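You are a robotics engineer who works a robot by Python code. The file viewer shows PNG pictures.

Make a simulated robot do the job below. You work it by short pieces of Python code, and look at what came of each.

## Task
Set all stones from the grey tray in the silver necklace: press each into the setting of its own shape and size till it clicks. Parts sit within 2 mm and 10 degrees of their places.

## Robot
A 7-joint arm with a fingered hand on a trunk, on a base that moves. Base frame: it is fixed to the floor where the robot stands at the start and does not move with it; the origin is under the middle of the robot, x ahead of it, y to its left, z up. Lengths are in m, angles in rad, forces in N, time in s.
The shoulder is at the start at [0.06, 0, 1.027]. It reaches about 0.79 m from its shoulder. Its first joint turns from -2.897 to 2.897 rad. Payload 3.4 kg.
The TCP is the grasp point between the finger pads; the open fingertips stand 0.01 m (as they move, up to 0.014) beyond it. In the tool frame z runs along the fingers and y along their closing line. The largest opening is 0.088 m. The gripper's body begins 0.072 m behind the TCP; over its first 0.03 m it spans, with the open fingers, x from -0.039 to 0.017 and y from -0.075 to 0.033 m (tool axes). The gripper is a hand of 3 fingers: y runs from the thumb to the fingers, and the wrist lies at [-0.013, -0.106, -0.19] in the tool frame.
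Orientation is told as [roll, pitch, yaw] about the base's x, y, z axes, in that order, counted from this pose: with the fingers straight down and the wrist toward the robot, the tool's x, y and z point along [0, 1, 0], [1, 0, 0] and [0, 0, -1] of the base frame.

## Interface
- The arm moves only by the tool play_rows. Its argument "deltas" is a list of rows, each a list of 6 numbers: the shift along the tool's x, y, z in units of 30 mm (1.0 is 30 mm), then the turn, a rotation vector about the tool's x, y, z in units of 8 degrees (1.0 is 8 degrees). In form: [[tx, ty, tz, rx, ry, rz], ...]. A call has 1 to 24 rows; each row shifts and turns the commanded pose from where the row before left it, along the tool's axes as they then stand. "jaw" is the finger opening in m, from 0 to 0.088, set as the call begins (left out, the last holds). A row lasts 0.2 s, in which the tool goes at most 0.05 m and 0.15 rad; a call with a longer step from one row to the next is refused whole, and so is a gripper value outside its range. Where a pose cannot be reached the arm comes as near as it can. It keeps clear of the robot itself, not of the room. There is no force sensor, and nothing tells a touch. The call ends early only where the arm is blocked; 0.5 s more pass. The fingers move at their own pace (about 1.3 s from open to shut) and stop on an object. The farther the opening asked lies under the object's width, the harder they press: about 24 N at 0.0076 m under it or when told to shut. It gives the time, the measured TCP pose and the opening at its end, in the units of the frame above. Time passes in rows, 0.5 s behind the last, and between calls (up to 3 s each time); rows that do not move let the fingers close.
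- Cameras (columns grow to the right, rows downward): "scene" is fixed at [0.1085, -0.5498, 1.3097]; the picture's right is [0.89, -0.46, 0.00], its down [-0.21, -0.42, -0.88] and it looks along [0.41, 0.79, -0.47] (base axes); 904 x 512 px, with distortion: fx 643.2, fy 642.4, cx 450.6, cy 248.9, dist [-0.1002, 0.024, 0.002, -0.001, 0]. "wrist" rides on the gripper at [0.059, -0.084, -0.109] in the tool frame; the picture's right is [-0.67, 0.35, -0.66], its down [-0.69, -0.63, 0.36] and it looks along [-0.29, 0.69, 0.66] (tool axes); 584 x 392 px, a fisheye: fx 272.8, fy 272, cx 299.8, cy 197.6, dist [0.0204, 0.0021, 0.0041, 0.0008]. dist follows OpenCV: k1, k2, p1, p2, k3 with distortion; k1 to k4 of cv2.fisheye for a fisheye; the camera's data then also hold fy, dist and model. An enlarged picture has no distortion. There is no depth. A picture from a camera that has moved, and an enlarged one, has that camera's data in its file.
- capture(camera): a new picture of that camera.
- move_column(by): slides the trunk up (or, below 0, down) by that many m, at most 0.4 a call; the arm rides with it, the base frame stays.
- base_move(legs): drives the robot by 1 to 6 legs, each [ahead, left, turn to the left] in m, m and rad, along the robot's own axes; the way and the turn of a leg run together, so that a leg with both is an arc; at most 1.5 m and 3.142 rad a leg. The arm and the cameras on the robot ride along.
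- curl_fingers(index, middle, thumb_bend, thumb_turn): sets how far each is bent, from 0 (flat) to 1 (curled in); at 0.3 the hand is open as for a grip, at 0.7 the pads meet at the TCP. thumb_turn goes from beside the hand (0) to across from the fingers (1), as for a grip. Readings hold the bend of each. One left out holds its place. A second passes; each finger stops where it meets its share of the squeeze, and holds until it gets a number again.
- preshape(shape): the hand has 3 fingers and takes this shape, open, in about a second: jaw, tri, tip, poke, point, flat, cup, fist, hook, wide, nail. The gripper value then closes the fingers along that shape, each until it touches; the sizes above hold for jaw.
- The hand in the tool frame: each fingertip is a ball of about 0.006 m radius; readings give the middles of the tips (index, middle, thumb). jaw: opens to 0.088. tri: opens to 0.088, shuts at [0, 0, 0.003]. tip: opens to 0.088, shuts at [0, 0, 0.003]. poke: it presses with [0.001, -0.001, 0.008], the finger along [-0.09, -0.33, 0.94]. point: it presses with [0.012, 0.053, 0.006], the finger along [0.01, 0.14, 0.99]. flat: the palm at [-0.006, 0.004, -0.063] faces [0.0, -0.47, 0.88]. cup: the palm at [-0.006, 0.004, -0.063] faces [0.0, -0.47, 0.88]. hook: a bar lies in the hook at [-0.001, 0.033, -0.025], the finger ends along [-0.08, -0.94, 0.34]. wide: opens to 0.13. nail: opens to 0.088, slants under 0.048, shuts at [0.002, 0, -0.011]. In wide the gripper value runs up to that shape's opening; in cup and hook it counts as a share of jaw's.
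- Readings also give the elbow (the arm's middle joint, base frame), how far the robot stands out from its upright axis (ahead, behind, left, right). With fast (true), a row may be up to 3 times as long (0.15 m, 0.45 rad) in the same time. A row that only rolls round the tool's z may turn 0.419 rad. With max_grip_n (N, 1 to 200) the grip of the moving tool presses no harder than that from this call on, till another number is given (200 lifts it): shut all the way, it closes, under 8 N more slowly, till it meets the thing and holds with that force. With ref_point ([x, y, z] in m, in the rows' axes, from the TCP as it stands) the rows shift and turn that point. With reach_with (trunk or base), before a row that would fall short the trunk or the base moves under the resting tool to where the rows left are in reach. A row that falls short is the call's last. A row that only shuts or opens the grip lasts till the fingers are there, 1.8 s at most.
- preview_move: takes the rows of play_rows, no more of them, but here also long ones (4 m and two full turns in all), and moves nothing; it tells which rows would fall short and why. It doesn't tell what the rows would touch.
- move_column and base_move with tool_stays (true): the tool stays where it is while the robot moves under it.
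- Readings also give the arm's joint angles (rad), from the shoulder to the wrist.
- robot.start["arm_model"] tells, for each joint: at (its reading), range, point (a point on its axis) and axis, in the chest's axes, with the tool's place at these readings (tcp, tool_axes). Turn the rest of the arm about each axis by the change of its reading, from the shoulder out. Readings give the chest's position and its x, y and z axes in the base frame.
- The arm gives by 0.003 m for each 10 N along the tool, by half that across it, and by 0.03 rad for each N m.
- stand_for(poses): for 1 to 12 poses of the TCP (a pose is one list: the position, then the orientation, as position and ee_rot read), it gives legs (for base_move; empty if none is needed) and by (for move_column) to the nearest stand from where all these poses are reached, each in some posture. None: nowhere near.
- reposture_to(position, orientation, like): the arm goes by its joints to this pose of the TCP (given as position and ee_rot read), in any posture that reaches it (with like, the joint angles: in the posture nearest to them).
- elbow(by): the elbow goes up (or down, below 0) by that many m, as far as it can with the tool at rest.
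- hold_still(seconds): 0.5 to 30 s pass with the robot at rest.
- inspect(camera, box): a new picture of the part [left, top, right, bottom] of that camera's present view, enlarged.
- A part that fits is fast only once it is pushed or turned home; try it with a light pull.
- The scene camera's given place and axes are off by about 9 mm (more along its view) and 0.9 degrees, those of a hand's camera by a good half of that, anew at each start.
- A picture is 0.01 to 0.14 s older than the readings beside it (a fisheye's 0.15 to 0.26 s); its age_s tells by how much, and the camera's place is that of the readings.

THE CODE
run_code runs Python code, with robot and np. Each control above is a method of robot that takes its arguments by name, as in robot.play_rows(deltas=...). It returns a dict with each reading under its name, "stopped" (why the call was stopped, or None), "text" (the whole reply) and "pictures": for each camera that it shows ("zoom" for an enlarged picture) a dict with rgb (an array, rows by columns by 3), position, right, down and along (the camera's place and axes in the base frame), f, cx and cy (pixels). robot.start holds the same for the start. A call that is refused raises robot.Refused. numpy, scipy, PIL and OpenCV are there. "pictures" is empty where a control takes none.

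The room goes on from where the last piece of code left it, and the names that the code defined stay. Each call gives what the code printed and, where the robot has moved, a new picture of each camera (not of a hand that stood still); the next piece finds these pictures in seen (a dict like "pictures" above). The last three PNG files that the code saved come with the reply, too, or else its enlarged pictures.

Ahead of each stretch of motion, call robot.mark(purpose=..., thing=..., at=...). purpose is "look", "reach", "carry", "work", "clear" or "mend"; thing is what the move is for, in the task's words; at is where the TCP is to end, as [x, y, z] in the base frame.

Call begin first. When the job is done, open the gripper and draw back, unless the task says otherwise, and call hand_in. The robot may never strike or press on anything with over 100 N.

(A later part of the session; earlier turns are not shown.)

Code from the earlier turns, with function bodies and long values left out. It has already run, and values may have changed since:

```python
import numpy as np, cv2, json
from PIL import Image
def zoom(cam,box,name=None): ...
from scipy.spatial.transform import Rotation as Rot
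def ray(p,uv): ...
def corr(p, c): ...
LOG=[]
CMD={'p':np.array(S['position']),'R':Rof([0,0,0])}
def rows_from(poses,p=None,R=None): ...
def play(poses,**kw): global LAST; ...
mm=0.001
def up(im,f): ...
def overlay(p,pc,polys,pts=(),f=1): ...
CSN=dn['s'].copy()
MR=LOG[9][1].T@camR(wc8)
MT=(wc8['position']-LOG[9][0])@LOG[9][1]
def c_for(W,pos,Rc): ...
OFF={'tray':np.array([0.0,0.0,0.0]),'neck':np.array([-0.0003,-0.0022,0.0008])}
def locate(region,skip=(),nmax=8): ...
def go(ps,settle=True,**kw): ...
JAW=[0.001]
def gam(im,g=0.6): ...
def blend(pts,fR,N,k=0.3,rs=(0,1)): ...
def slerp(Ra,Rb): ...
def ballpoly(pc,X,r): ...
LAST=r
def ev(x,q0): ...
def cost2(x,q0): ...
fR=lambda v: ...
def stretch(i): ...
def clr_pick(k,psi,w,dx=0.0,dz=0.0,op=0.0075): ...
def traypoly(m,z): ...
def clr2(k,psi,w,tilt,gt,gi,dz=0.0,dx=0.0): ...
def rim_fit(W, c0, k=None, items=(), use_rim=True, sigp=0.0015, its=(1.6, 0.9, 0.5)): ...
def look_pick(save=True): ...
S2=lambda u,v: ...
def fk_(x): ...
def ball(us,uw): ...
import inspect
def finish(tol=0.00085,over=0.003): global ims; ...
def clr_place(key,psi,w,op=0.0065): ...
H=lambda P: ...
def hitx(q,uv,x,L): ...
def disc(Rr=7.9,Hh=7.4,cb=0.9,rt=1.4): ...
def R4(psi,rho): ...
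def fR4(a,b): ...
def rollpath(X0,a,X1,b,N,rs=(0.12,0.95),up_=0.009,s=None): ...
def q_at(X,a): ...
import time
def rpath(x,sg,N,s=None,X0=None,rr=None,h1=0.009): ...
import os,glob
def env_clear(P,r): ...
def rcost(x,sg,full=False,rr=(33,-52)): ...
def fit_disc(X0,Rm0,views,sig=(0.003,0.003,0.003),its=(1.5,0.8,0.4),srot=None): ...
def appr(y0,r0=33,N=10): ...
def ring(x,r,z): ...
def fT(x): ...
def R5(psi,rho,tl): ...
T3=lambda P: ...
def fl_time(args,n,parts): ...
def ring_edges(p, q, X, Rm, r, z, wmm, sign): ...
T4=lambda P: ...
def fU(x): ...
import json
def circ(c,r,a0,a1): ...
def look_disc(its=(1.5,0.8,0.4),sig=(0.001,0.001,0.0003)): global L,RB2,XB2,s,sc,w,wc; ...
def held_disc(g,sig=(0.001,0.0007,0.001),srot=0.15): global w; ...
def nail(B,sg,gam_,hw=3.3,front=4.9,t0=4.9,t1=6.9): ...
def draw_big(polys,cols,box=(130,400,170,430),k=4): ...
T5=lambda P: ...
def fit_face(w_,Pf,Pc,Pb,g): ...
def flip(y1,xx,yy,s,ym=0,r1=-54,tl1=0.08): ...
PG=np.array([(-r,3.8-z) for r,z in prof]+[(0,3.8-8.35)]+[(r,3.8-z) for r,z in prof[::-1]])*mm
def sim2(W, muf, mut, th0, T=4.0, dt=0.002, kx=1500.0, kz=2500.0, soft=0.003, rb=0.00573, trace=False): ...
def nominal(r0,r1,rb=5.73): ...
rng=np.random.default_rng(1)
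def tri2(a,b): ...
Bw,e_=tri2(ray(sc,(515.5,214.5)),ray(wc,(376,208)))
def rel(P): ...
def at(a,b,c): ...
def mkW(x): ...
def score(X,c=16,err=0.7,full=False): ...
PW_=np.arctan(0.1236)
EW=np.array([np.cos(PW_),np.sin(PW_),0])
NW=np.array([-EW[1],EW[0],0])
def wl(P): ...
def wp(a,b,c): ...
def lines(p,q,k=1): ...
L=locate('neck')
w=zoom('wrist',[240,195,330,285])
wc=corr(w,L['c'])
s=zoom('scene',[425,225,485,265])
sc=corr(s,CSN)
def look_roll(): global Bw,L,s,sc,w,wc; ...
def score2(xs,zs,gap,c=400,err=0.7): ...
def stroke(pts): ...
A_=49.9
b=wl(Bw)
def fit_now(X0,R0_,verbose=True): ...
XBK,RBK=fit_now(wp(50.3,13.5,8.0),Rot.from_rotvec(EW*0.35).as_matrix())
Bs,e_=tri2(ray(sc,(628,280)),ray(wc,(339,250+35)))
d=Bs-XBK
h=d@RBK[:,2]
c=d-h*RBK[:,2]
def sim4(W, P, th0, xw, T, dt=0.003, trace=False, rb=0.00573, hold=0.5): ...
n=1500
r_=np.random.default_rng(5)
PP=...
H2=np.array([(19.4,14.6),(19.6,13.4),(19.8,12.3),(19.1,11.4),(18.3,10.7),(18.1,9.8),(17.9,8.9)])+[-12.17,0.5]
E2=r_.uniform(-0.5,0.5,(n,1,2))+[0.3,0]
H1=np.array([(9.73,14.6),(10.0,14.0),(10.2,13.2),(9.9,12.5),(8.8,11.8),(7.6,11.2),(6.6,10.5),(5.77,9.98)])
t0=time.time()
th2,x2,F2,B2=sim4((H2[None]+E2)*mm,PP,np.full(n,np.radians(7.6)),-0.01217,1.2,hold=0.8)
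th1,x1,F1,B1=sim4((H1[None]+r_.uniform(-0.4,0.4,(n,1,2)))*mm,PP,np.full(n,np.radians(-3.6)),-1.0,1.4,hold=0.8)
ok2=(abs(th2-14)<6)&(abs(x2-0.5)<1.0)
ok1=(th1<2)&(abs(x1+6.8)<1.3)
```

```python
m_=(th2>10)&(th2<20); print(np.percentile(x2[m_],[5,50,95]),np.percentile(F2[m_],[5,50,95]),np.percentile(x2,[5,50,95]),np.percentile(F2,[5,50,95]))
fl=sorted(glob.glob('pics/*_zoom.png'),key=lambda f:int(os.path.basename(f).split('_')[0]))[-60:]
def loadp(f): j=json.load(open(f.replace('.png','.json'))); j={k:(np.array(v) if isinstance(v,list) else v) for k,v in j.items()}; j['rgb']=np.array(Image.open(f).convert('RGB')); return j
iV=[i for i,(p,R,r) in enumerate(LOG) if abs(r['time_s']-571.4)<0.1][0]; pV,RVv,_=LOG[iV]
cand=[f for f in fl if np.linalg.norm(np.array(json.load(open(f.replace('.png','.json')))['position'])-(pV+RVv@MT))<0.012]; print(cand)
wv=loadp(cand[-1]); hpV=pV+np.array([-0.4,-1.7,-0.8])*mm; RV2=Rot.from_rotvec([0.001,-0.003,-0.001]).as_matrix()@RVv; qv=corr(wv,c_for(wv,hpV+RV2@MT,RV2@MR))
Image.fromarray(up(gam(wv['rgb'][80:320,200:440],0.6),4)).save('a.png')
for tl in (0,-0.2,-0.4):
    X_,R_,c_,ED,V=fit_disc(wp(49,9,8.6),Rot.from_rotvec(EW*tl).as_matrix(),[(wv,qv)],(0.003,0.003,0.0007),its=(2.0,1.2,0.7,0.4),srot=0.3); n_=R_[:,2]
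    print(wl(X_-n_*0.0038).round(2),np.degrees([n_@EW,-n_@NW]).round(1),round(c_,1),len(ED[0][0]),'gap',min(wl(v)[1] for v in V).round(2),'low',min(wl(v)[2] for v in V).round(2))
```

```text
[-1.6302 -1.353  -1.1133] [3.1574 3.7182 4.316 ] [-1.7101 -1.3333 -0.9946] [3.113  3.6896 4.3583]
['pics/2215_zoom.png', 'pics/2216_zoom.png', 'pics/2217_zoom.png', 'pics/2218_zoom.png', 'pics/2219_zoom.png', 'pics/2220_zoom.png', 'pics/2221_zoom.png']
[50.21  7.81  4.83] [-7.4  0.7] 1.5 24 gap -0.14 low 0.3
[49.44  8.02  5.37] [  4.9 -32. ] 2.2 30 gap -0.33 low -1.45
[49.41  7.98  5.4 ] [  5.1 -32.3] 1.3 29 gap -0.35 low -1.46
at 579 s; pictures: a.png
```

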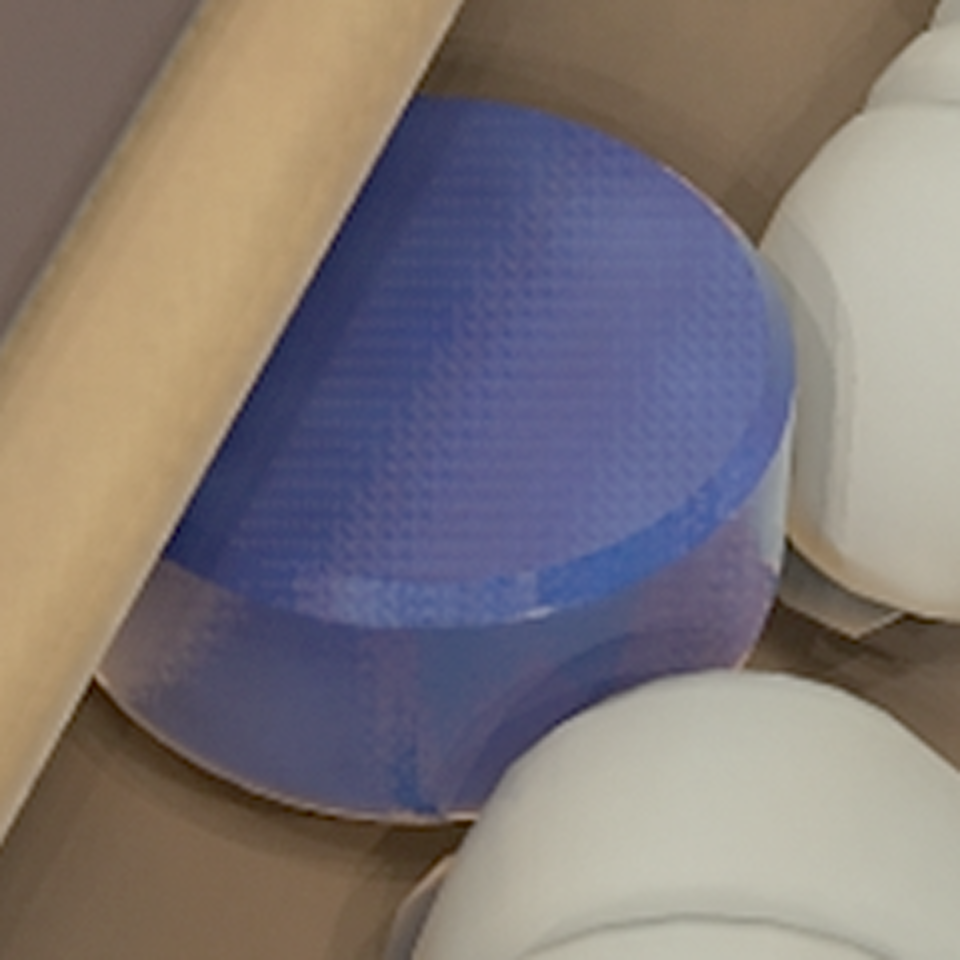

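```python
i1=np.where(ok1)[0]; ig=np.where(PP['muf']>0.6)[0]
HP=np.array([(19.4,14.4),(19.9,12.0),(19.6,10.2),(19.3,9.2)])
def mkW(X): n=len(X); return np.concatenate([np.tile(HP[None],(n,1,1)),X.reshape(n,-1,2)],1)+[-12.17,0.5]
def score(X,c=20,err=0.6,full=False):
    n=len(X); idx=np.r_[rng.choice(i1,c//2),rng.choice(ig,c-c//2)]; P={k:np.tile(v[idx],n) for k,v in PP.items()}
    W=np.repeat(mkW(X),c,0); W[:,4:]+=np.tile(rng.uniform(-err,err,(c,1,2)),(n,1,1)); W[:,:4]+=np.tile(rng.uniform(-0.3,0.3,(c,1,2)),(n,1,1))
    th,x,F,B=sim4(W*mm,P,np.full(n*c,np.radians(7.6)),-0.01217+np.tile(rng.uniform(-0.0005,0.0005,c),n),3.0,dt=0.004,hold=0.3)
    v=np.clip((th-20)/60,0,1)**2*0.5+0.5*(th>74); v=v*(abs(x)<35)
    return (v.reshape(n,c),th.reshape(n,c),F.reshape(n,c),x.reshape(n,c))+((idx,) if full else ())
inits={'roll out':[(22,9.6),(24.5,9.3),(27,8.5),(28,7.3),(27,6),(23,6),(15,6)],'lift, edge':[(21,11.5),(22,11),(21,9.5),(19.5,8),(18,6.5),(16,6),(14,6)],'down':[(20.5,9),(21.5,8),(21.5,7),(20.5,6),(18.5,5.8),(16,5.8),(14,5.8)],'far':[(22,10),(25,10),(28,9.5),(30,8.5),(31,7),(30,6),(28,6)]}
t0=time.time(); v,th,F,xx=score(np.array([np.ravel(p) for p in inits.values()]),c=120); print(time.time()-t0)
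for i,k in enumerate(inits): print(k,v[i,:60].mean().round(2),v[i,60:].mean().round(2),np.percentile(th[i],[10,30,50,70,90]).round(),np.percentile(xx[i],[10,50,90]).round(1),F[i].max().round(1))
```

```text
1.9435746669769287
roll out 0.07 0.42 [-4.  7.  8. 60. 81.] [-7.1 -4.5 -3.8] 7.4
lift, edge 0.05 0.11 [ 3.  8. 14. 26. 37.] [-4.8 -4.1 -3.7] 8.3
down 0.1 0.2 [-1.  2.  8. 30. 85.] [-7.3 -4.3 -3.9] 8.4
far 0.01 0.43 [-8.  7.  8. 13. 82.] [-2.2  0.2  6.6] 6.0
at 579 s; pictures: none, as the robot has not moved
```

```python
def cem(mu,sd,tmax):
    t0=time.time(); mu=np.array(mu,float)
    while time.time()-t0<tmax:
        N=50; X=mu[None]+sd*(0.6*np.cumsum(rng.standard_normal((N,len(mu),2)),1)/1.6+0.6*rng.standard_normal((N,len(mu),2)))*[1.3,0.7]; X[...,1]=np.maximum(X[...,1],5.3); X[...,0]=np.maximum(X[...,0],12)
        v,th,F,xx=score(X.reshape(N,-1)); sc_=v.mean(1)-0.03*np.maximum(F.mean(1)-5,0); mu=X[np.argsort(-sc_)[:8]].mean(0); sd*=0.94
    v,th,F,xx=score(mu.reshape(1,-1),c=200); print(mu.round(1).tolist(),v[0,:100].mean().round(2),v[0,100:].mean().round(2),np.percentile(th,[10,30,50,70,90]).round(),np.percentile(xx,[10,50,90]).round(1),np.percentile(F,[50,95]).round(1)); return mu
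M1=cem(inits['roll out'],1.6,25); M2=cem([(21,9.5),(22.5,8.5),(22,7),(20,6),(18,5.8),(16,5.8),(14,5.8)],1.6,22)
```

```text
[[24.1, 10.3], [27.0, 8.4], [28.6, 5.5], [33.9, 5.4], [30.1, 5.4], [26.5, 5.4], [14.5, 5.5]] 0.23 0.79 [-8.  5. 74. 83. 89.] [-7.5 -6.6 -4. ] [3.4 7.5]
[[24.0, 8.7], [27.8, 5.5], [28.3, 5.4], [24.7, 5.5], [21.9, 5.5], [19.1, 5.3], [13.4, 5.3]] 0.13 0.64 [-8.  3. 24. 83. 91.] [-7.8 -4.7 -4. ] [6.8 8.6]
at 579 s; pictures: none, as the robot has not moved
```

```python
OFFB=wp(49.9,17.9,8.9)-CMD['p']; POS=[49.9,17.9,8.9]
def roll_to(pts,guess):
    global XBK,RBK
    R=CMD['R']; ps=[(wp(*p)-OFFB,R) for p in pts]; robot.mark(purpose='mend',thing='fallen blue stone',at=ps[-1][0].tolist()); go(ps); look_roll(); POS[:]=pts[-1]
    Image.fromarray(gam(np.hstack([s['rgb'],w['rgb'][35:548]]),0.6)).save('b.png')
    if guess is not None:
        c,th=guess; Rg=Rot.from_rotvec(EW*np.radians(th)).as_matrix(); XBK,RBK=fit_now(wp(*c)+Rg[:,2]*0.0038,Rg)
        d=Bw-XBK; h=d@RBK[:,2]; c=d-h*RBK[:,2]; print('   ball over back',round(h*1000,2),'contact radius',round(np.linalg.norm(c)*1000,2),'along',round(c@EW*1000,2))
roll_to([(49.7,18.8,9.3),(49.6,20,9.7),(49.5,21.3,9.9),(49.5,22.6,10.0),(49.5,23.8,10.0),(49.5,24.6,9.9)],((50.2,15.5,6.3),36))
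```

```text
t 580.8 gap 0.077 q [1.189, 0.456, 1.504, 2.098, -0.473, 0.468, 0.503]    meas-cmd mm [ 1.5 -1.4  0.1] rot [ 0.0037 -0.0011 -0.0002]
   locate neck [('orangeR', 31), ('yellowR', 32), ('purpleR', 33), ('redR', 33), ('pinkR', 32), ('blackR', 32), ('blueR', 56), ('greenR', 33)] cost 17 hand-CMD [-0.2 -1.9 -1. ] rot [ 6. -3. -1.]
   ball [49.59 25.16 10.46]
   centre [48.14 12.53  7.07] lean along 2.6 out 58.7 4.0 [22, 22] gap 5.9 low -1.03
   ball over back 8.81 contact radius 3.76 along 0.87
at 581 s; pictures: scene, wrist, b.png, a.png
```

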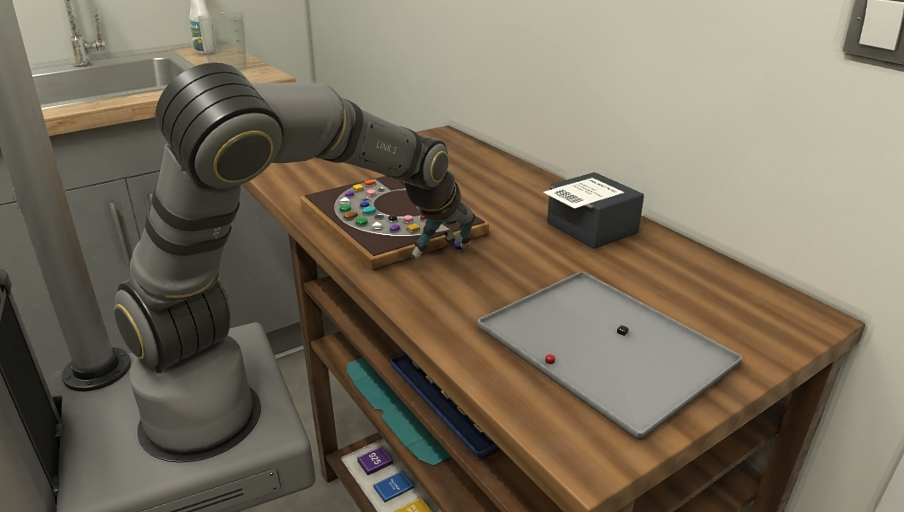

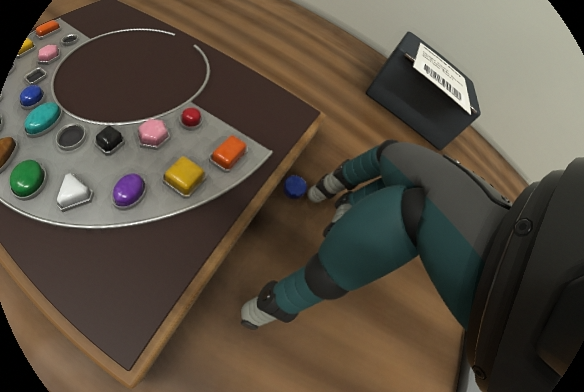

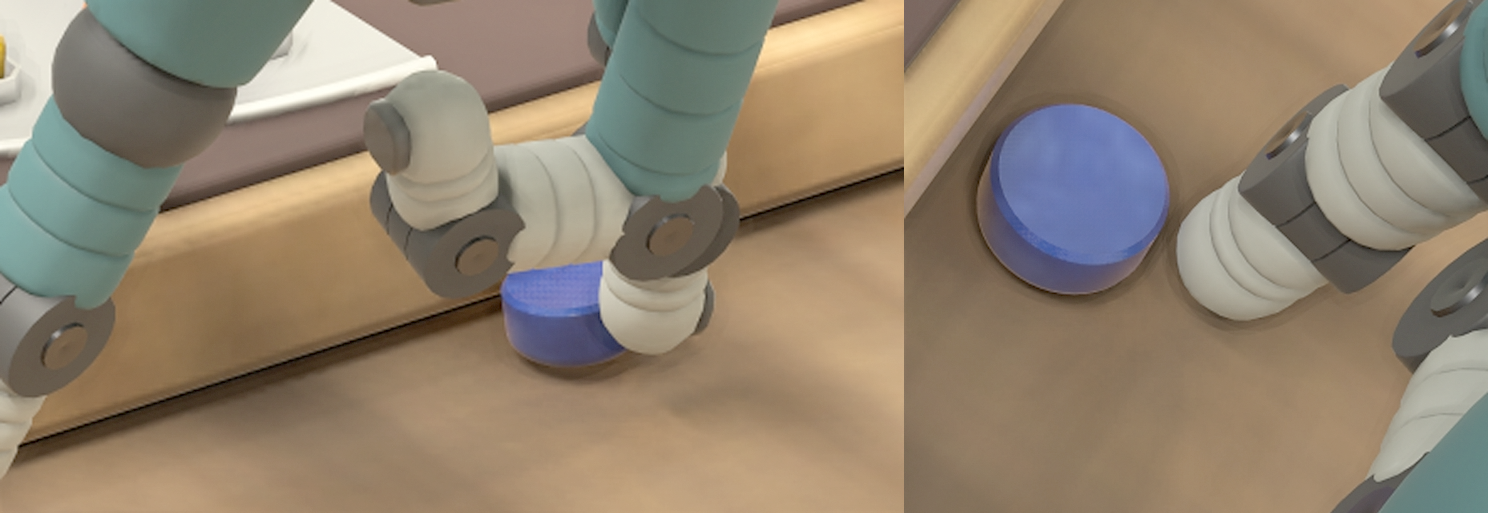

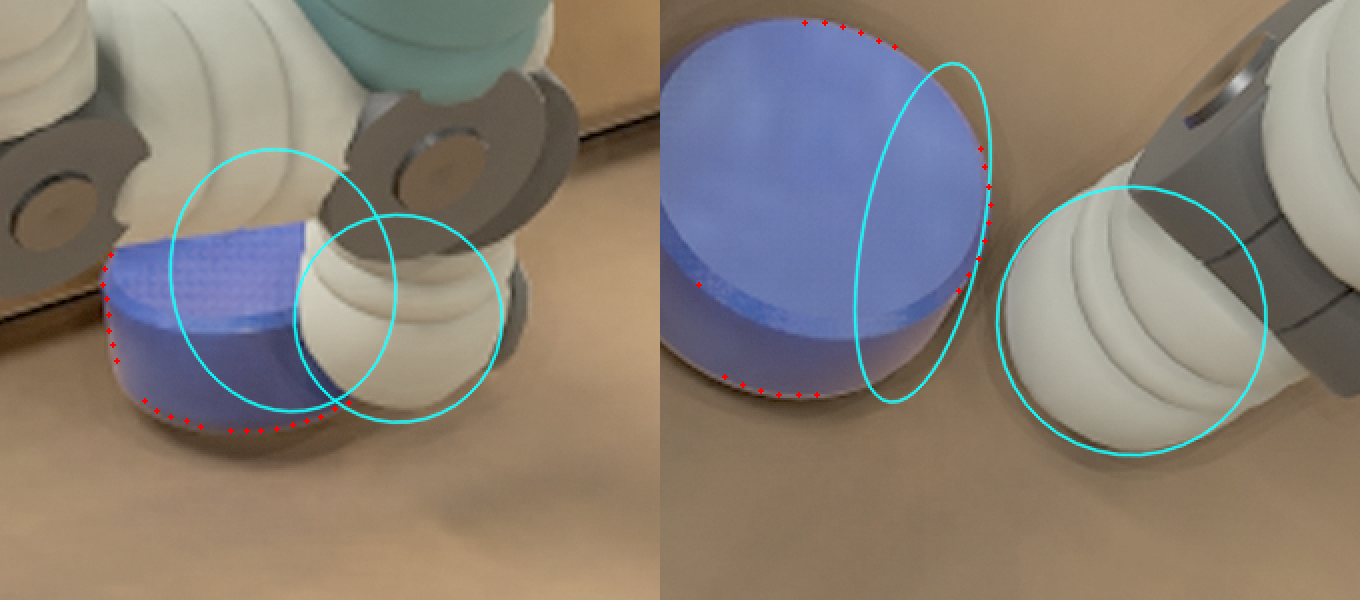

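```python
best=[]
for n0 in [(0,0),(0.12,0),(-0.12,0),(0,0.12),(0,-0.12)]:
    X_,R_,c_,ED,V=fit_disc(wp(49,9,8.0),Rot.from_rotvec([n0[0],n0[1],0]).as_matrix(),[(w,wc),(s,sc)],(0.003,0.003,0.001),its=(2.5,1.5,0.8,0.4),srot=0.2); best.append((c_,X_,R_,ED,V))
c_,XBK,RBK,ED,V=min(best,key=lambda b:b[0]); print('centre',wl(XBK-RBK[:,2]*0.0038).round(2),'back',wl(XBK).round(2),np.degrees([RBK[:,2]@EW,-RBK[:,2]@NW]).round(1),round(c_,1),'gap',min(wl(v)[1] for v in V).round(2))
src=inspect.getsource(sim4).replace('def sim4(W,P,th0,xw,T,','def sim5(W,P,th0,xw,T,bl,')
a=src.index("        ex,ez=np.roll"); b=src.index("        for ci,(rx,rz,nx,nz,g,mu,rr,isb) in enumerate(cs):      # warm")
src=src[:a]+'''        c_,s_=np.cos(th),np.sin(th); bx,bz=B[:,0]-x,B[:,1]-z; v_,h_=c_*bx+s_*bz,-s_*bx+c_*bz; rho=np.hypot(v_,bl)
        E_=np.roll(PG,-1,0)-PG; t=np.clip(((rho[:,None]-PG[:,0])*E_[:,0]+(h_[:,None]-PG[:,1])*E_[:,1])/(E_**2).sum(1),0,1); qr,qh=PG[:,0]+t*E_[:,0],PG[:,1]+t*E_[:,1]
        d=np.hypot(qr-rho[:,None],qh-h_[:,None]); j=d.argmin(1); qr,qh,d=qr[ar,j],qh[ar,j],d[ar,j]; f_=v_/rho; nv,nh=(qr-rho)/d*f_,(qh-h_)/d; nn=np.hypot(nv,nh); nv,nh=nv/nn,nh/nn
        cs.append((c_*qr*f_-s_*qh,s_*qr*f_+c_*qh,c_*nv-s_*nh,s_*nv+c_*nh,(d-rb)/nn,P['muf']/nn,P['rf'],1))
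'''+src[b:]
exec(src)
n=1500; r_=np.random.default_rng(7)
PV=dict(muf=r_.uniform(0.3,1.6,n),mut=r_.uniform(0.3,1.3,n),pad=np.full(n,0.0003),soft=10**r_.uniform(-3.5,-0.7,n),rt=r_.choice([0,0.0001,0.0005],n),rf=r_.choice([0,0.0001,0.001,0.002],n)); PV['muw']=PV['mut']*0.8
d1=72.9-2.5; H3=np.array([(d1-5,9.9)]+[(d1-5-(d1-5-18.3)*u,10.1) for u in np.sin(np.linspace(0,np.pi/2,12)[1:])])-[52.4,0]
W3=(H3[None]+r_.uniform(-0.5,0.5,(n,1,2))*[0,1])*mm; t0=time.time()
th3,x3,F3,B3=sim5(W3,PV,np.zeros(n),-0.0524,2.2,0.0097,rb=0.0059,hold=0.9); print(time.time()-t0)
print(np.histogram(th3,bins=[-200,-100,-60,-40,-25,-15,0,20,200])[0])
for lo in np.arange(0.3,1.3,0.2):
    print(round(lo,1),[np.percentile(th3[(PV['mut']>lo)&(PV['mut']<lo+0.2)&(np.log10(PV['soft'])>a)&(np.log10(PV['soft'])<a+0.7)],[15,50,85]).round().astype(int).tolist() for a in (-3.5,-2.8,-2.1,-1.4)])
ok3=(th3<-22)&(th3>-42); print(ok3.sum(),{k:np.percentile(v[ok3],[10,50,90]).round(4).tolist() for k,v in PV.items()} if ok3.any() else '',(x3[ok3]+52.4).mean())
```

```text
centre [49.58 10.72  3.89] back [49.46 10.35  7.67] [-1.8 -5.7] 4.0 gap 2.52
5.008811950683594
[  79    3    4   18   18 1376    2    0]
0.3 [[-2, -2, -1], [-8, -3, -2], [-8, -8, -4], [-8, -8, -8]]
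0.5 [[-8, -4, -2], [-8, -8, -3], [-8, -8, -8], [-8, -8, -8]]
0.7 [[-8, -8, -4], [-8, -8, -8], [-8, -8, -8], [-8, -8, -8]]
0.9 [[-8, -8, -8], [-8, -8, -8], [-8, -8, -8], [-14, -8, -8]]
1.1 [[-10, -9, -8], [-165, -9, -8], [-180, -12, -8], [-180, -28, -8]]
28 {'muf': [0.5073, 1.1205, 1.4924], 'mut': [1.0672, 1.1781, 1.2702], 'pad': [0.0003, 0.0003, 0.0003], 'soft': [0.0058, 0.0506, 0.1307], 'rt': [0.0, 0.0001, 0.0005], 'rf': [0.0, 0.001, 0.0013], 'muw': [0.8538, 0.9425, 1.0162]} 10.881201784901311
at 581 s; pictures: none, as the robot has not moved
```

```python
PGA=PG.copy(); prof2=[(7.35,0),(7.93,0.62),(7.93,5.9),(7.6,6.7),(6.9,7.25),(5.6,7.65),(3.2,8.0)]
PGB=np.array([(-r,3.75-z) for r,z in prof2]+[(0,3.75-8.2)]+[(r,3.75-z) for r,z in prof2[::-1]])*mm
def run_push(Hs,bl,c=60,L_=36,T=2.0,seed=0,err=0.6):
    n=len(Hs); r_=np.random.default_rng(seed)
    P=dict(muf=r_.uniform(0.6,1.5,c),mut=r_.uniform(0.75,1.25,c),pad=np.full(c,0.0003),soft=10**r_.uniform(-2.6,-0.8,c),rt=r_.choice([0,0.0001],c),rf=r_.choice([0,0.0001,0.001],c)); P['muw']=P['mut']
    x0=np.sqrt(13.85**2-bl**2)+1; k=Hs.shape[1]; W=np.stack([np.repeat(x0,c)[:,None]-np.linspace(0,L_,k)[None],np.repeat(Hs,c,0)+np.tile(r_.uniform(-err,err,c),n)[:,None]],2)
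    th,x,F,B=sim5(W*mm,{k_:np.tile(v,n) for k_,v in P.items()},np.zeros(n*c),-1.0,T,np.repeat(bl,c)*mm,rb=0.0059,hold=0.3,dt=0.004)
    return th.reshape(n,c),x.reshape(n,c),P
Hs=np.array([[h]*7 for h in (8.3,9,10)]+[[8.3,8.3,9,10,11,12,12.5],[8.3,9,10.5,12,13,13,13],[8.3,8.3,8.3,8.3,10,12,13],[8.3,10,12,14,14,14,14],[9.8,9.8,9.8,9.8,11,12.5,13]],float)
for nm,PG in (('A',PGA),('B',PGB)):
    for b_ in (6.0,9.7):
        th,x,P=run_push(Hs,np.full(len(Hs),b_)); print(nm,b_)
        for h,t in zip(Hs,th): print('   ',h,'flip',(t<-150).mean().round(2),'edge',((t>-150)&(t<-65)).mean().round(2),'tilted',((t>-65)&(t<-18)).mean().round(2),'min mu',P['mut'][t<-65].min().round(2) if (t<-65).any() else '')
```

```text
A 6.0
    [8.3 8.3 8.3 8.3 8.3 8.3 8.3] flip 0.0 edge 0.0 tilted 0.02 min mu 
    [9. 9. 9. 9. 9. 9. 9.] flip 0.0 edge 0.0 tilted 0.08 min mu 
    [10. 10. 10. 10. 10. 10. 10.] flip 0.02 edge 0.02 tilted 0.15 min mu 1.22
    [ 8.3  8.3  9.  10.  11.  12.  12.5] flip 0.1 edge 0.15 tilted 0.75 min mu 1.09
    [ 8.3  9.  10.5 12.  13.  13.  13. ] flip 0.37 edge 0.12 tilted 0.52 min mu 1.0
    [ 8.3  8.3  8.3  8.3 10.  12.  13. ] flip 0.0 edge 0.2 tilted 0.8 min mu 1.12
    [ 8.3 10.  12.  14.  14.  14.  14. ] flip 0.52 edge 0.23 tilted 0.25 min mu 0.82
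    [ 9.8  9.8  9.8  9.8 11.  12.5 13. ] flip 0.12 edge 0.18 tilted 0.68 min mu 1.04
A 9.7
    [8.3 8.3 8.3 8.3 8.3 8.3 8.3] flip 0.0 edge 0.0 tilted 0.13 min mu 
    [9. 9. 9. 9. 9. 9. 9.] flip 0.1 edge 0.02 tilted 0.15 min mu 1.17
    [10. 10. 10. 10. 10. 10. 10.] flip 0.18 edge 0.0 tilted 0.13 min mu 1.12
    [ 8.3  8.3  9.  10.  11.  12.  12.5] flip 0.28 edge 0.33 tilted 0.38 min mu 0.82
    [ 8.3  9.  10.5 12.  13.  13.  13. ] flip 0.58 edge 0.32 tilted 0.1 min mu 0.77
    [ 8.3  8.3  8.3  8.3 10.  12.  13. ] flip 0.13 edge 0.47 tilted 0.4 min mu 0.78
    [ 8.3 10.  12.  14.  14.  14.  14. ] flip 0.77 edge 0.2 tilted 0.03 min mu 0.76
    [ 9.8  9.8  9.8  9.8 11.  12.5 13. ] flip 0.32 edge 0.3 tilted 0.37 min mu 0.82
B 6.0
    [8.3 8.3 8.3 8.3 8.3 8.3 8.3] flip 0.0 edge 0.0 tilted 0.05 min mu 
    [9. 9. 9. 9. 9. 9. 9.] flip 0.0 edge 0.0 tilted 0.13 min mu 
    [10. 10. 10. 10. 10. 10. 10.] flip 0.03 edge 0.03 tilted 0.23 min mu 1.22
    [ 8.3  8.3  9.  10.  11.  12.  12.5] flip 0.07 edge 0.22 tilted 0.72 min mu 1.06
    [ 8.3  9.  10.5 12.  13.  13.  13. ] flip 0.4 edge 0.15 tilted 0.45 min mu 0.96
    [ 8.3  8.3  8.3  8.3 10.  12.  13. ] flip 0.02 edge 0.27 tilted 0.72 min mu 1.01
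    [ 8.3 10.  12.  14.  14.  14.  14. ] flip 0.52 edge 0.3 tilted 0.18 min mu 0.8
    [ 9.8  9.8  9.8  9.8 11.  12.5 13. ] flip 0.08 edge 0.28 tilted 0.63 min mu 1.01
B 9.7
    [8.3 8.3 8.3 8.3 8.3 8.3 8.3] flip 0.05 edge 0.0 tilted 0.22 min mu 1.16
    [9. 9. 9. 9. 9. 9. 9.] flip 0.15 edge 0.02 tilted 0.23 min mu 1.11
    [10. 10. 10. 10. 10. 10. 10.] flip 0.32 edge 0.05 tilted 0.22 min mu 1.06
    [ 8.3  8.3  9.  10.  11.  12.  12.5] flip 0.35 edge 0.27 tilted 0.38 min mu 0.82
    [ 8.3  9.  10.5 12.  13.  13.  13. ] flip 0.62 edge 0.28 tilted 0.08 min mu 0.76
    [ 8.3  8.3  8.3  8.3 10.  12.  13. ] flip 0.18 edge 0.4 tilted 0.42 min mu 0.78
    [ 8.3 10.  12.  14.  14.  14.  14. ] flip 0.72 edge 0.22 tilted 0.03 min mu 0.76
    [ 9.8  9.8  9.8  9.8 11.  12.5 13. ] flip 0.42 edge 0.18 tilted 0.37 min mu 0.78
at 581 s; pictures: none, as the robot has not moved
```

```python
Hs=np.array([[9,11,13,15,15,15,15],[9,11,13,14,14,13,12],[9,12,14,16,16,15,14],[9,10.5,12,13.5,15,15,14],[9,11.5,13.5,14.5,14.5,14,13],[9,13,15,15,15,14,13]],float); PG=PGA
for b_ in (9.7,10.7):
    th,x,P=run_push(Hs,np.full(len(Hs),b_),c=80)
    for h,t,xx in zip(Hs,th,x): print(b_,h,'flip',((t<-150)&(t>-200)).mean().round(2),'edge',((t>-150)&(t<-65)).mean().round(2),'tilted',((t>-65)&(t<-18)).mean().round(2),'over',(t<-200).mean().round(2),np.percentile(xx,[10,90]).round())
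CMw=wl(XBK-RBK[:,2]*0.0038); A_=CMw[0]; off=L['hp']-CMD['p']; p0=CMD['p'].copy(); R0_=CMD['R']; p1=p0+[0,0,0.015]
RV=R5(np.degrees(PW_),12,-0.03); BV=np.array([3.0,-0.7,-10.6])*mm; tg=wp(A_,9.5,27)-RV@BV-off
aps=blend([p1,p1+[0,0,0.006],tg+[0,-0.006,0.016],tg],slerp(R0_,RV),10); print([np.round(wl(p+off)).tolist() for p,R in aps])
pv=robot.preview_move(deltas=rows_from([(p1,R0_)]+aps))['text']; assert pv.startswith('every row'),pv
robot.mark(purpose='mend',thing='fallen blue stone',at=(tg-[0,0,0.018]).tolist())
play([(p0*0.6+p1*0.4,R0_),(p1,R0_)]); go(aps,jaw=0.021); JAW[0]=0.021; OFF['neck']=off.copy()
def look_v(box=(425,225,485,265)):
    global L,s,w,sc,wc,Bw
    L=locate('neck'); Bw=L['hp']+L['hR']@BV; s=zoom('scene',list(box)); w=zoom('wrist',[255,190,345,280]); sc,wc=corr(s,CSN),corr(w,L['c']); print('   pads',wl(Bw).round(2),np.array(LAST['fingertips'])[[0,2]].tolist())
    Image.fromarray(gam(np.hstack([s['rgb'],w['rgb'][35:548]]),0.6)).save('a.png')
look_v()
```

```text
9.7 [ 9. 11. 13. 15. 15. 15. 15.] flip 0.69 edge 0.29 tilted 0.0 over 0.0 [-27. -20.]
9.7 [ 9. 11. 13. 14. 14. 13. 12.] flip 0.59 edge 0.28 tilted 0.02 over 0.0 [-28. -13.]
9.7 [ 9. 12. 14. 16. 16. 15. 14.] flip 0.6 edge 0.35 tilted 0.0 over 0.0 [-26. -17.]
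9.7 [ 9.  10.5 12.  13.5 15.  15.  14. ] flip 0.7 edge 0.28 tilted 0.0 over 0.0 [-30. -21.]
9.7 [ 9.  11.5 13.5 14.5 14.5 14.  13. ] flip 0.6 edge 0.3 tilted 0.01 over 0.0 [-27. -15.]
9.7 [ 9. 13. 15. 15. 15. 14. 13.] flip 0.36 edge 0.36 tilted 0.0 over 0.0 [-24.   0.]
10.7 [ 9. 11. 13. 15. 15. 15. 15.] flip 0.6 edge 0.4 tilted 0.0 over 0.0 [-26. -19.]
10.7 [ 9. 11. 13. 14. 14. 13. 12.] flip 0.5 edge 0.44 tilted 0.01 over 0.0 [-26. -16.]
10.7 [ 9. 12. 14. 16. 16. 15. 14.] flip 0.5 edge 0.44 tilted 0.0 over 0.0 [-24. -15.]
10.7 [ 9.  10.5 12.  13.5 15.  15.  14. ] flip 0.64 edge 0.36 tilted 0.0 over 0.0 [-28. -20.]
10.7 [ 9.  11.5 13.5 14.5 14.5 14.  13. ] flip 0.45 edge 0.49 tilted 0.0 over 0.0 [-25. -15.]
10.7 [ 9. 13. 15. 15. 15. 14. 13.] flip 0.16 edge 0.31 tilted 0.0 over 0.0 [-23.   0.]
[[4.0, 29.0, 35.0], [8.0, 27.0, 36.0], [15.0, 25.0, 36.0], [23.0, 23.0, 34.0], [30.0, 21.0, 32.0], [38.0, 18.0, 29.0], [44.0, 15.0, 25.0], [49.0, 12.0, 21.0], [50.0, 11.0, 17.0], [51.0, 10.0, 16.0]]
t 581.9 gap 0.077 q [1.236, 0.452, 1.566, 2.077, -0.452, 0.511, 0.492]    meas-cmd mm [ 1.5 -0.1 -0.6] rot [ 0.0037 -0.0011 -0.0002]
t 584.7 gap 0.0214 q [0.712, 0.319, 1.079, 2.018, -0.661, 0.314, 0.763]    meas-cmd mm [ 1.7  0.6 -1.4] rot [ 0.0015  0.0033 -0.0027]
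   locate neck [('orangeR', 46), ('yellowR', 30), ('redR', 34), ('pinkR', 30), ('purpleR', 33), ('blackR', 32)] cost 13 hand-CMD [ 0.1 -1.4 -0.8] rot [-0.  1. -3.]
   pads [49.96  8.96 27.11] [[0.0018, 0.0169, -0.0108], [0.0009, -0.0174, -0.0116]]
at 585 s; pictures: scene, wrist, a.png
```

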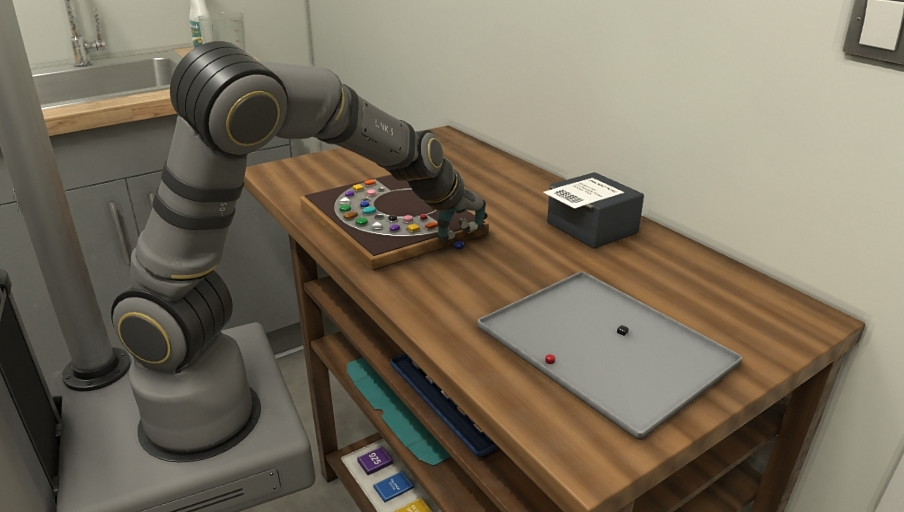

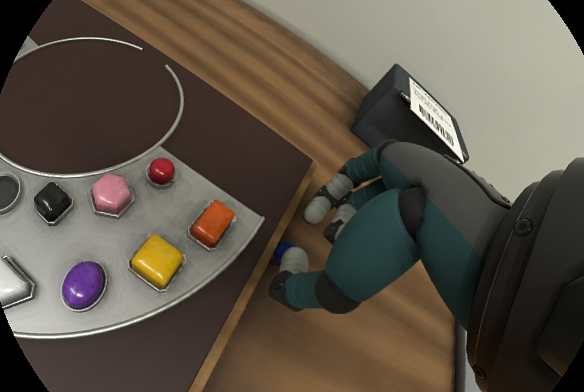

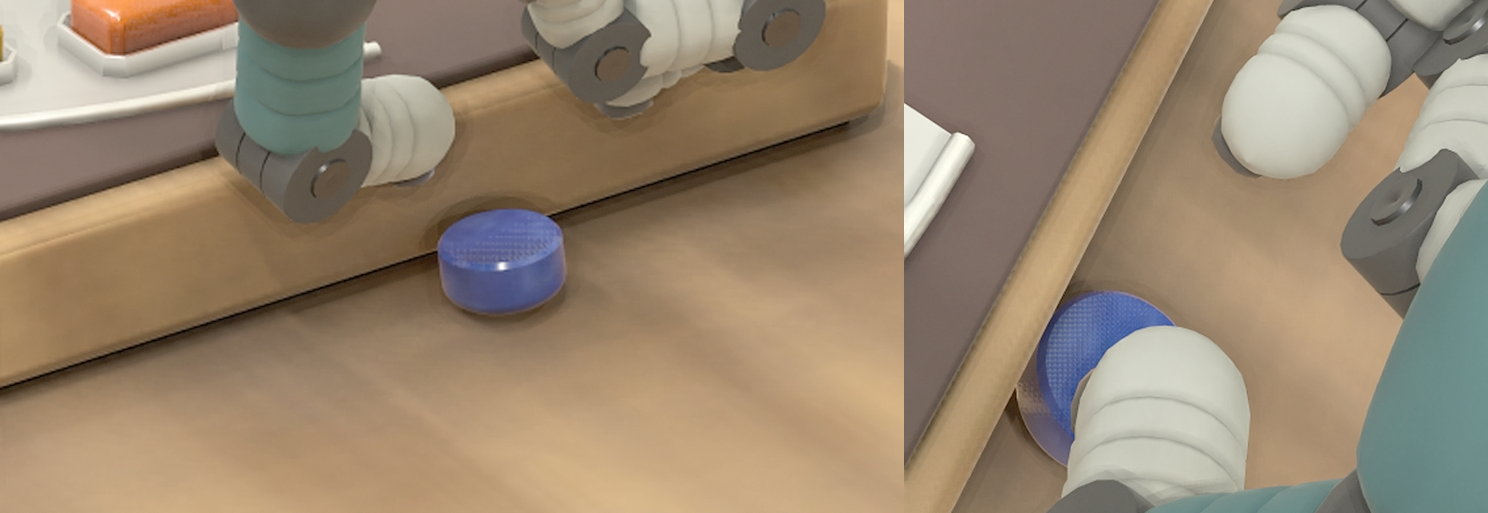

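```python
def vmove(pts,**kw):
    ps=[]
    for a,d,h,rho in pts: R=R5(np.degrees(PW_),rho,-0.03); ps.append((wp(a,d,h)-R@BV-OFFV,R))
    robot.mark(purpose='mend',thing='fallen blue stone',at=ps[-1][0].tolist()); return go(ps,**kw)
X_,R_,c_,ED,V=fit_disc(XBK,RBK,[(s,sc)],(0.002,0.002,0.00005),its=(1.5,0.8,0.4),srot=0.1); print('stone',wl(X_-R_[:,2]*0.0038).round(2),c_)
OFFV=L['hp']-CMD['p']; A_=49.6
vmove([(A_,8.8,23,12),(A_,8.2,17,12),(A_,7.6,11.5,12),(A_,7.4,8.2,12)]); look_v(); b=wl(Bw); OFF['neck']=L['hp']-CMD['p']
if b[1]<8.4 and 6.8<b[2]<9.2:
    play([(CMD['p'],CMD['R'])]*6,jaw=0.005,max_grip_n=1.5); JAW[0]=0.005; look_v()
```

```text
stone [50.   10.16  3.89] 1.2475160521900481
t 586.4 gap 0.0214 q [0.6, 0.33, 0.956, 2.044, -0.737, 0.255, 0.845]    meas-cmd mm [ 1.6 -0.9 -1.9] rot [ 0.0055  0.0033 -0.0017]
   locate neck [('orangeR', 45), ('yellowR', 31), ('redR', 33), ('pinkR', 31), ('purpleR', 33), ('blackR', 32)] cost 13 hand-CMD [-0.4 -2.3 -1.2] rot [ 1.  1. -4.]
   pads [49.    8.25  7.8 ] [[0.0018, 0.0169, -0.0108], [0.0009, -0.0174, -0.0116]]
t 588.3 gap 0.0065 q [0.6, 0.328, 0.956, 2.044, -0.737, 0.255, 0.845]    meas-cmd mm [ 1.6 -0.8 -1.9] rot [ 0.0015  0.0043 -0.0007]
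   locate neck [('orangeR', 45), ('yellowR', 30), ('redR', 33), ('pinkR', 31), ('purpleR', 33), ('blackR', 32)] cost 12 hand-CMD [-0.5 -1.9 -1.4] rot [ 1.  1. -3.]
   pads [48.91  7.82  7.65] [[0.0031, 0.0079, -0.0099], [0.0018, -0.0106, -0.0118]]
at 588 s; pictures: scene, wrist, a.png
```

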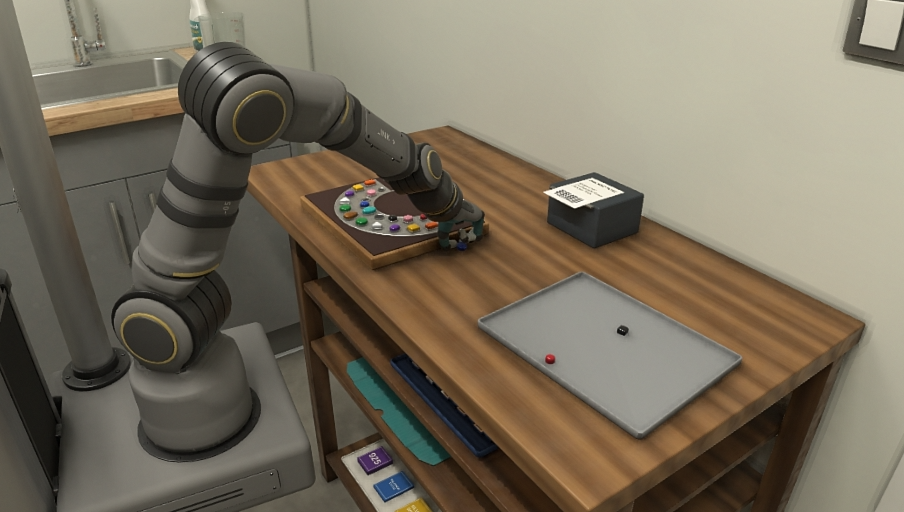

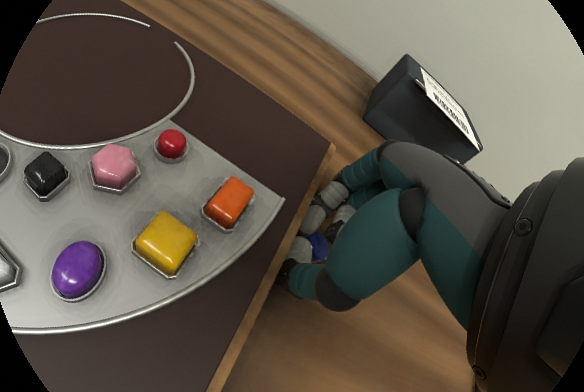

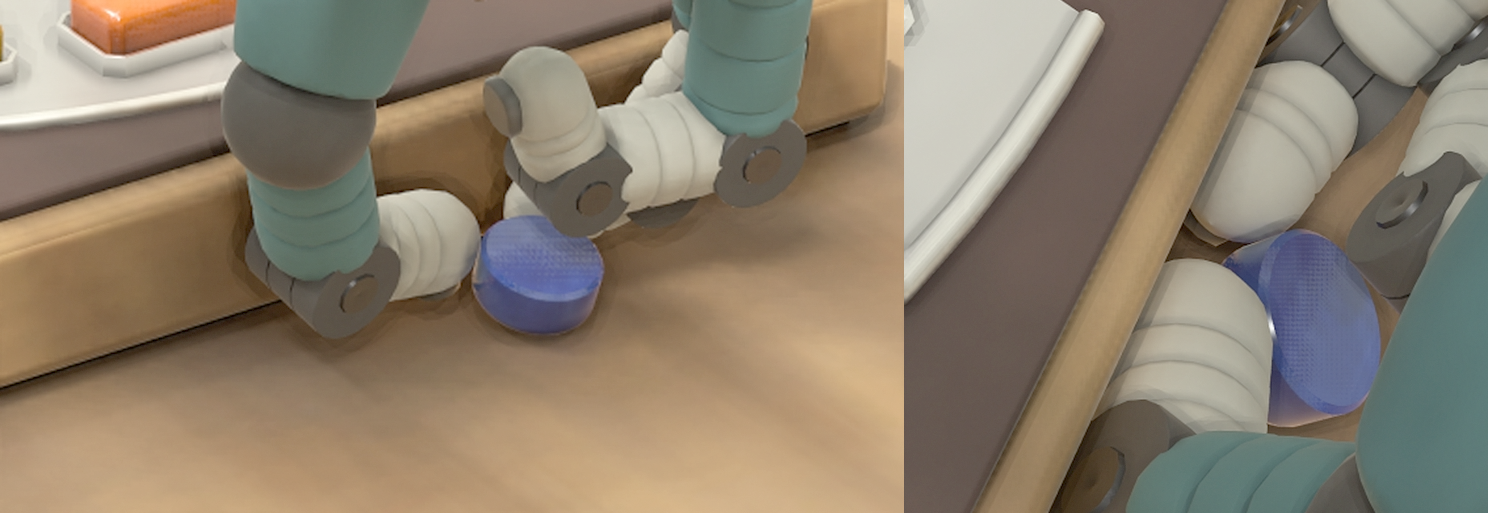

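```python
OFFV=L['hp']-CMD['p']; A_=49.3
vmove([(A_,d,h,r) for d,h,r in [(9.5,8.0,10.5),(12,8.7,7.5),(15,9.6,3.5),(18,10.5,-0.5),(21,11.4,-4),(24,12.2,-6.5),(26,12.8,-8)]]); look_v((435,228,495,268))
```

```text
t 590.6 gap 0.0056 q [0.298, 0.271, 0.75, 1.993, -1.042, 0.517, 1.028]    meas-cmd mm [-0.3  0.7 -0.8] rot [0.0057 0.0037 0.0028]
   locate neck [('orangeR', 30), ('yellowR', 42), ('redR', 33), ('pinkR', 31), ('purpleR', 37)] cost 12 hand-CMD [-1.7 -1.2 -0.9] rot [ 1.  1. -1.]
   pads [48.2  25.21 13.32] [[0.0027, 0.0089, -0.0104], [0.0012, -0.0091, -0.0115]]
at 591 s; pictures: scene, wrist, a.png
```

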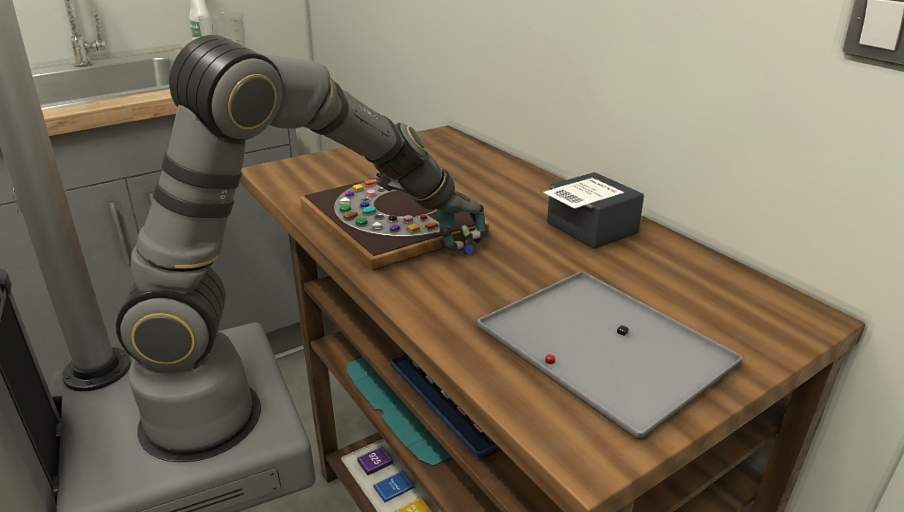

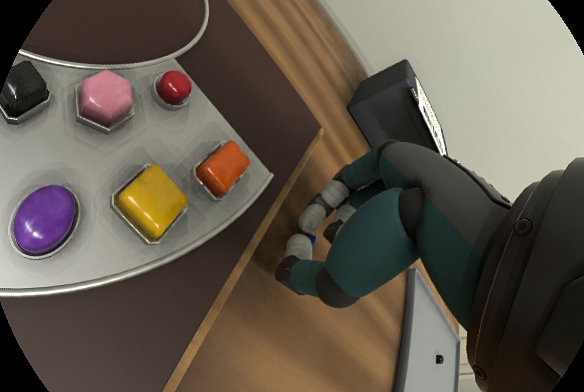

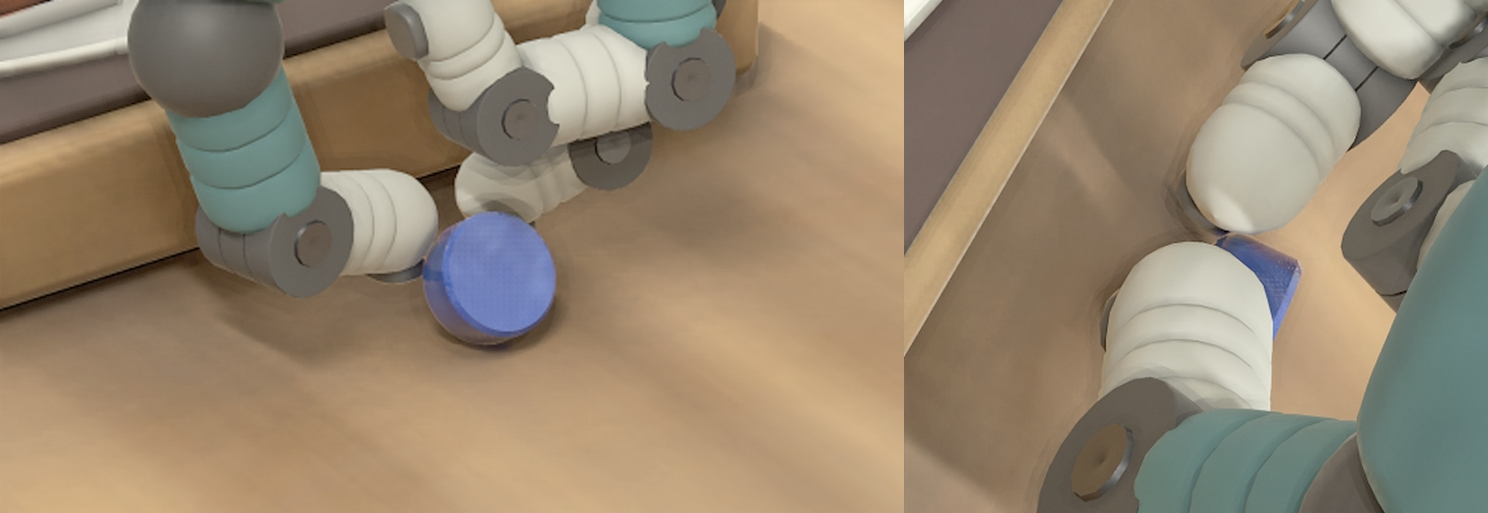

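```python
OFFV=L['hp']-CMD['p']; A_=48.6
vmove([(A_,d,h,-8) for d,h in [(27,13.7),(29.5,14.1),(32,14.4),(34.5,14.5),(37,14.5),(38.5,14.4)]]); look_v((440,230,500,270))
```

```text
t 592.7 gap 0.0056 q [0.34, 0.257, 0.75, 2.002, -1.005, 0.489, 0.969]    meas-cmd mm [-1.1  0.3 -1.4] rot [0.0057 0.0037 0.0028]
   locate neck [('orangeR', 44), ('yellowR', 31), ('redR', 33), ('pinkR', 31)] cost 5 hand-CMD [-1.  -1.9 -0.5] rot [ 3.  1. -0.]
   pads [49.24 39.29 14.79] [[0.0027, 0.0089, -0.0104], [0.0012, -0.0091, -0.0115]]
at 593 s; pictures: scene, wrist, a.png
```

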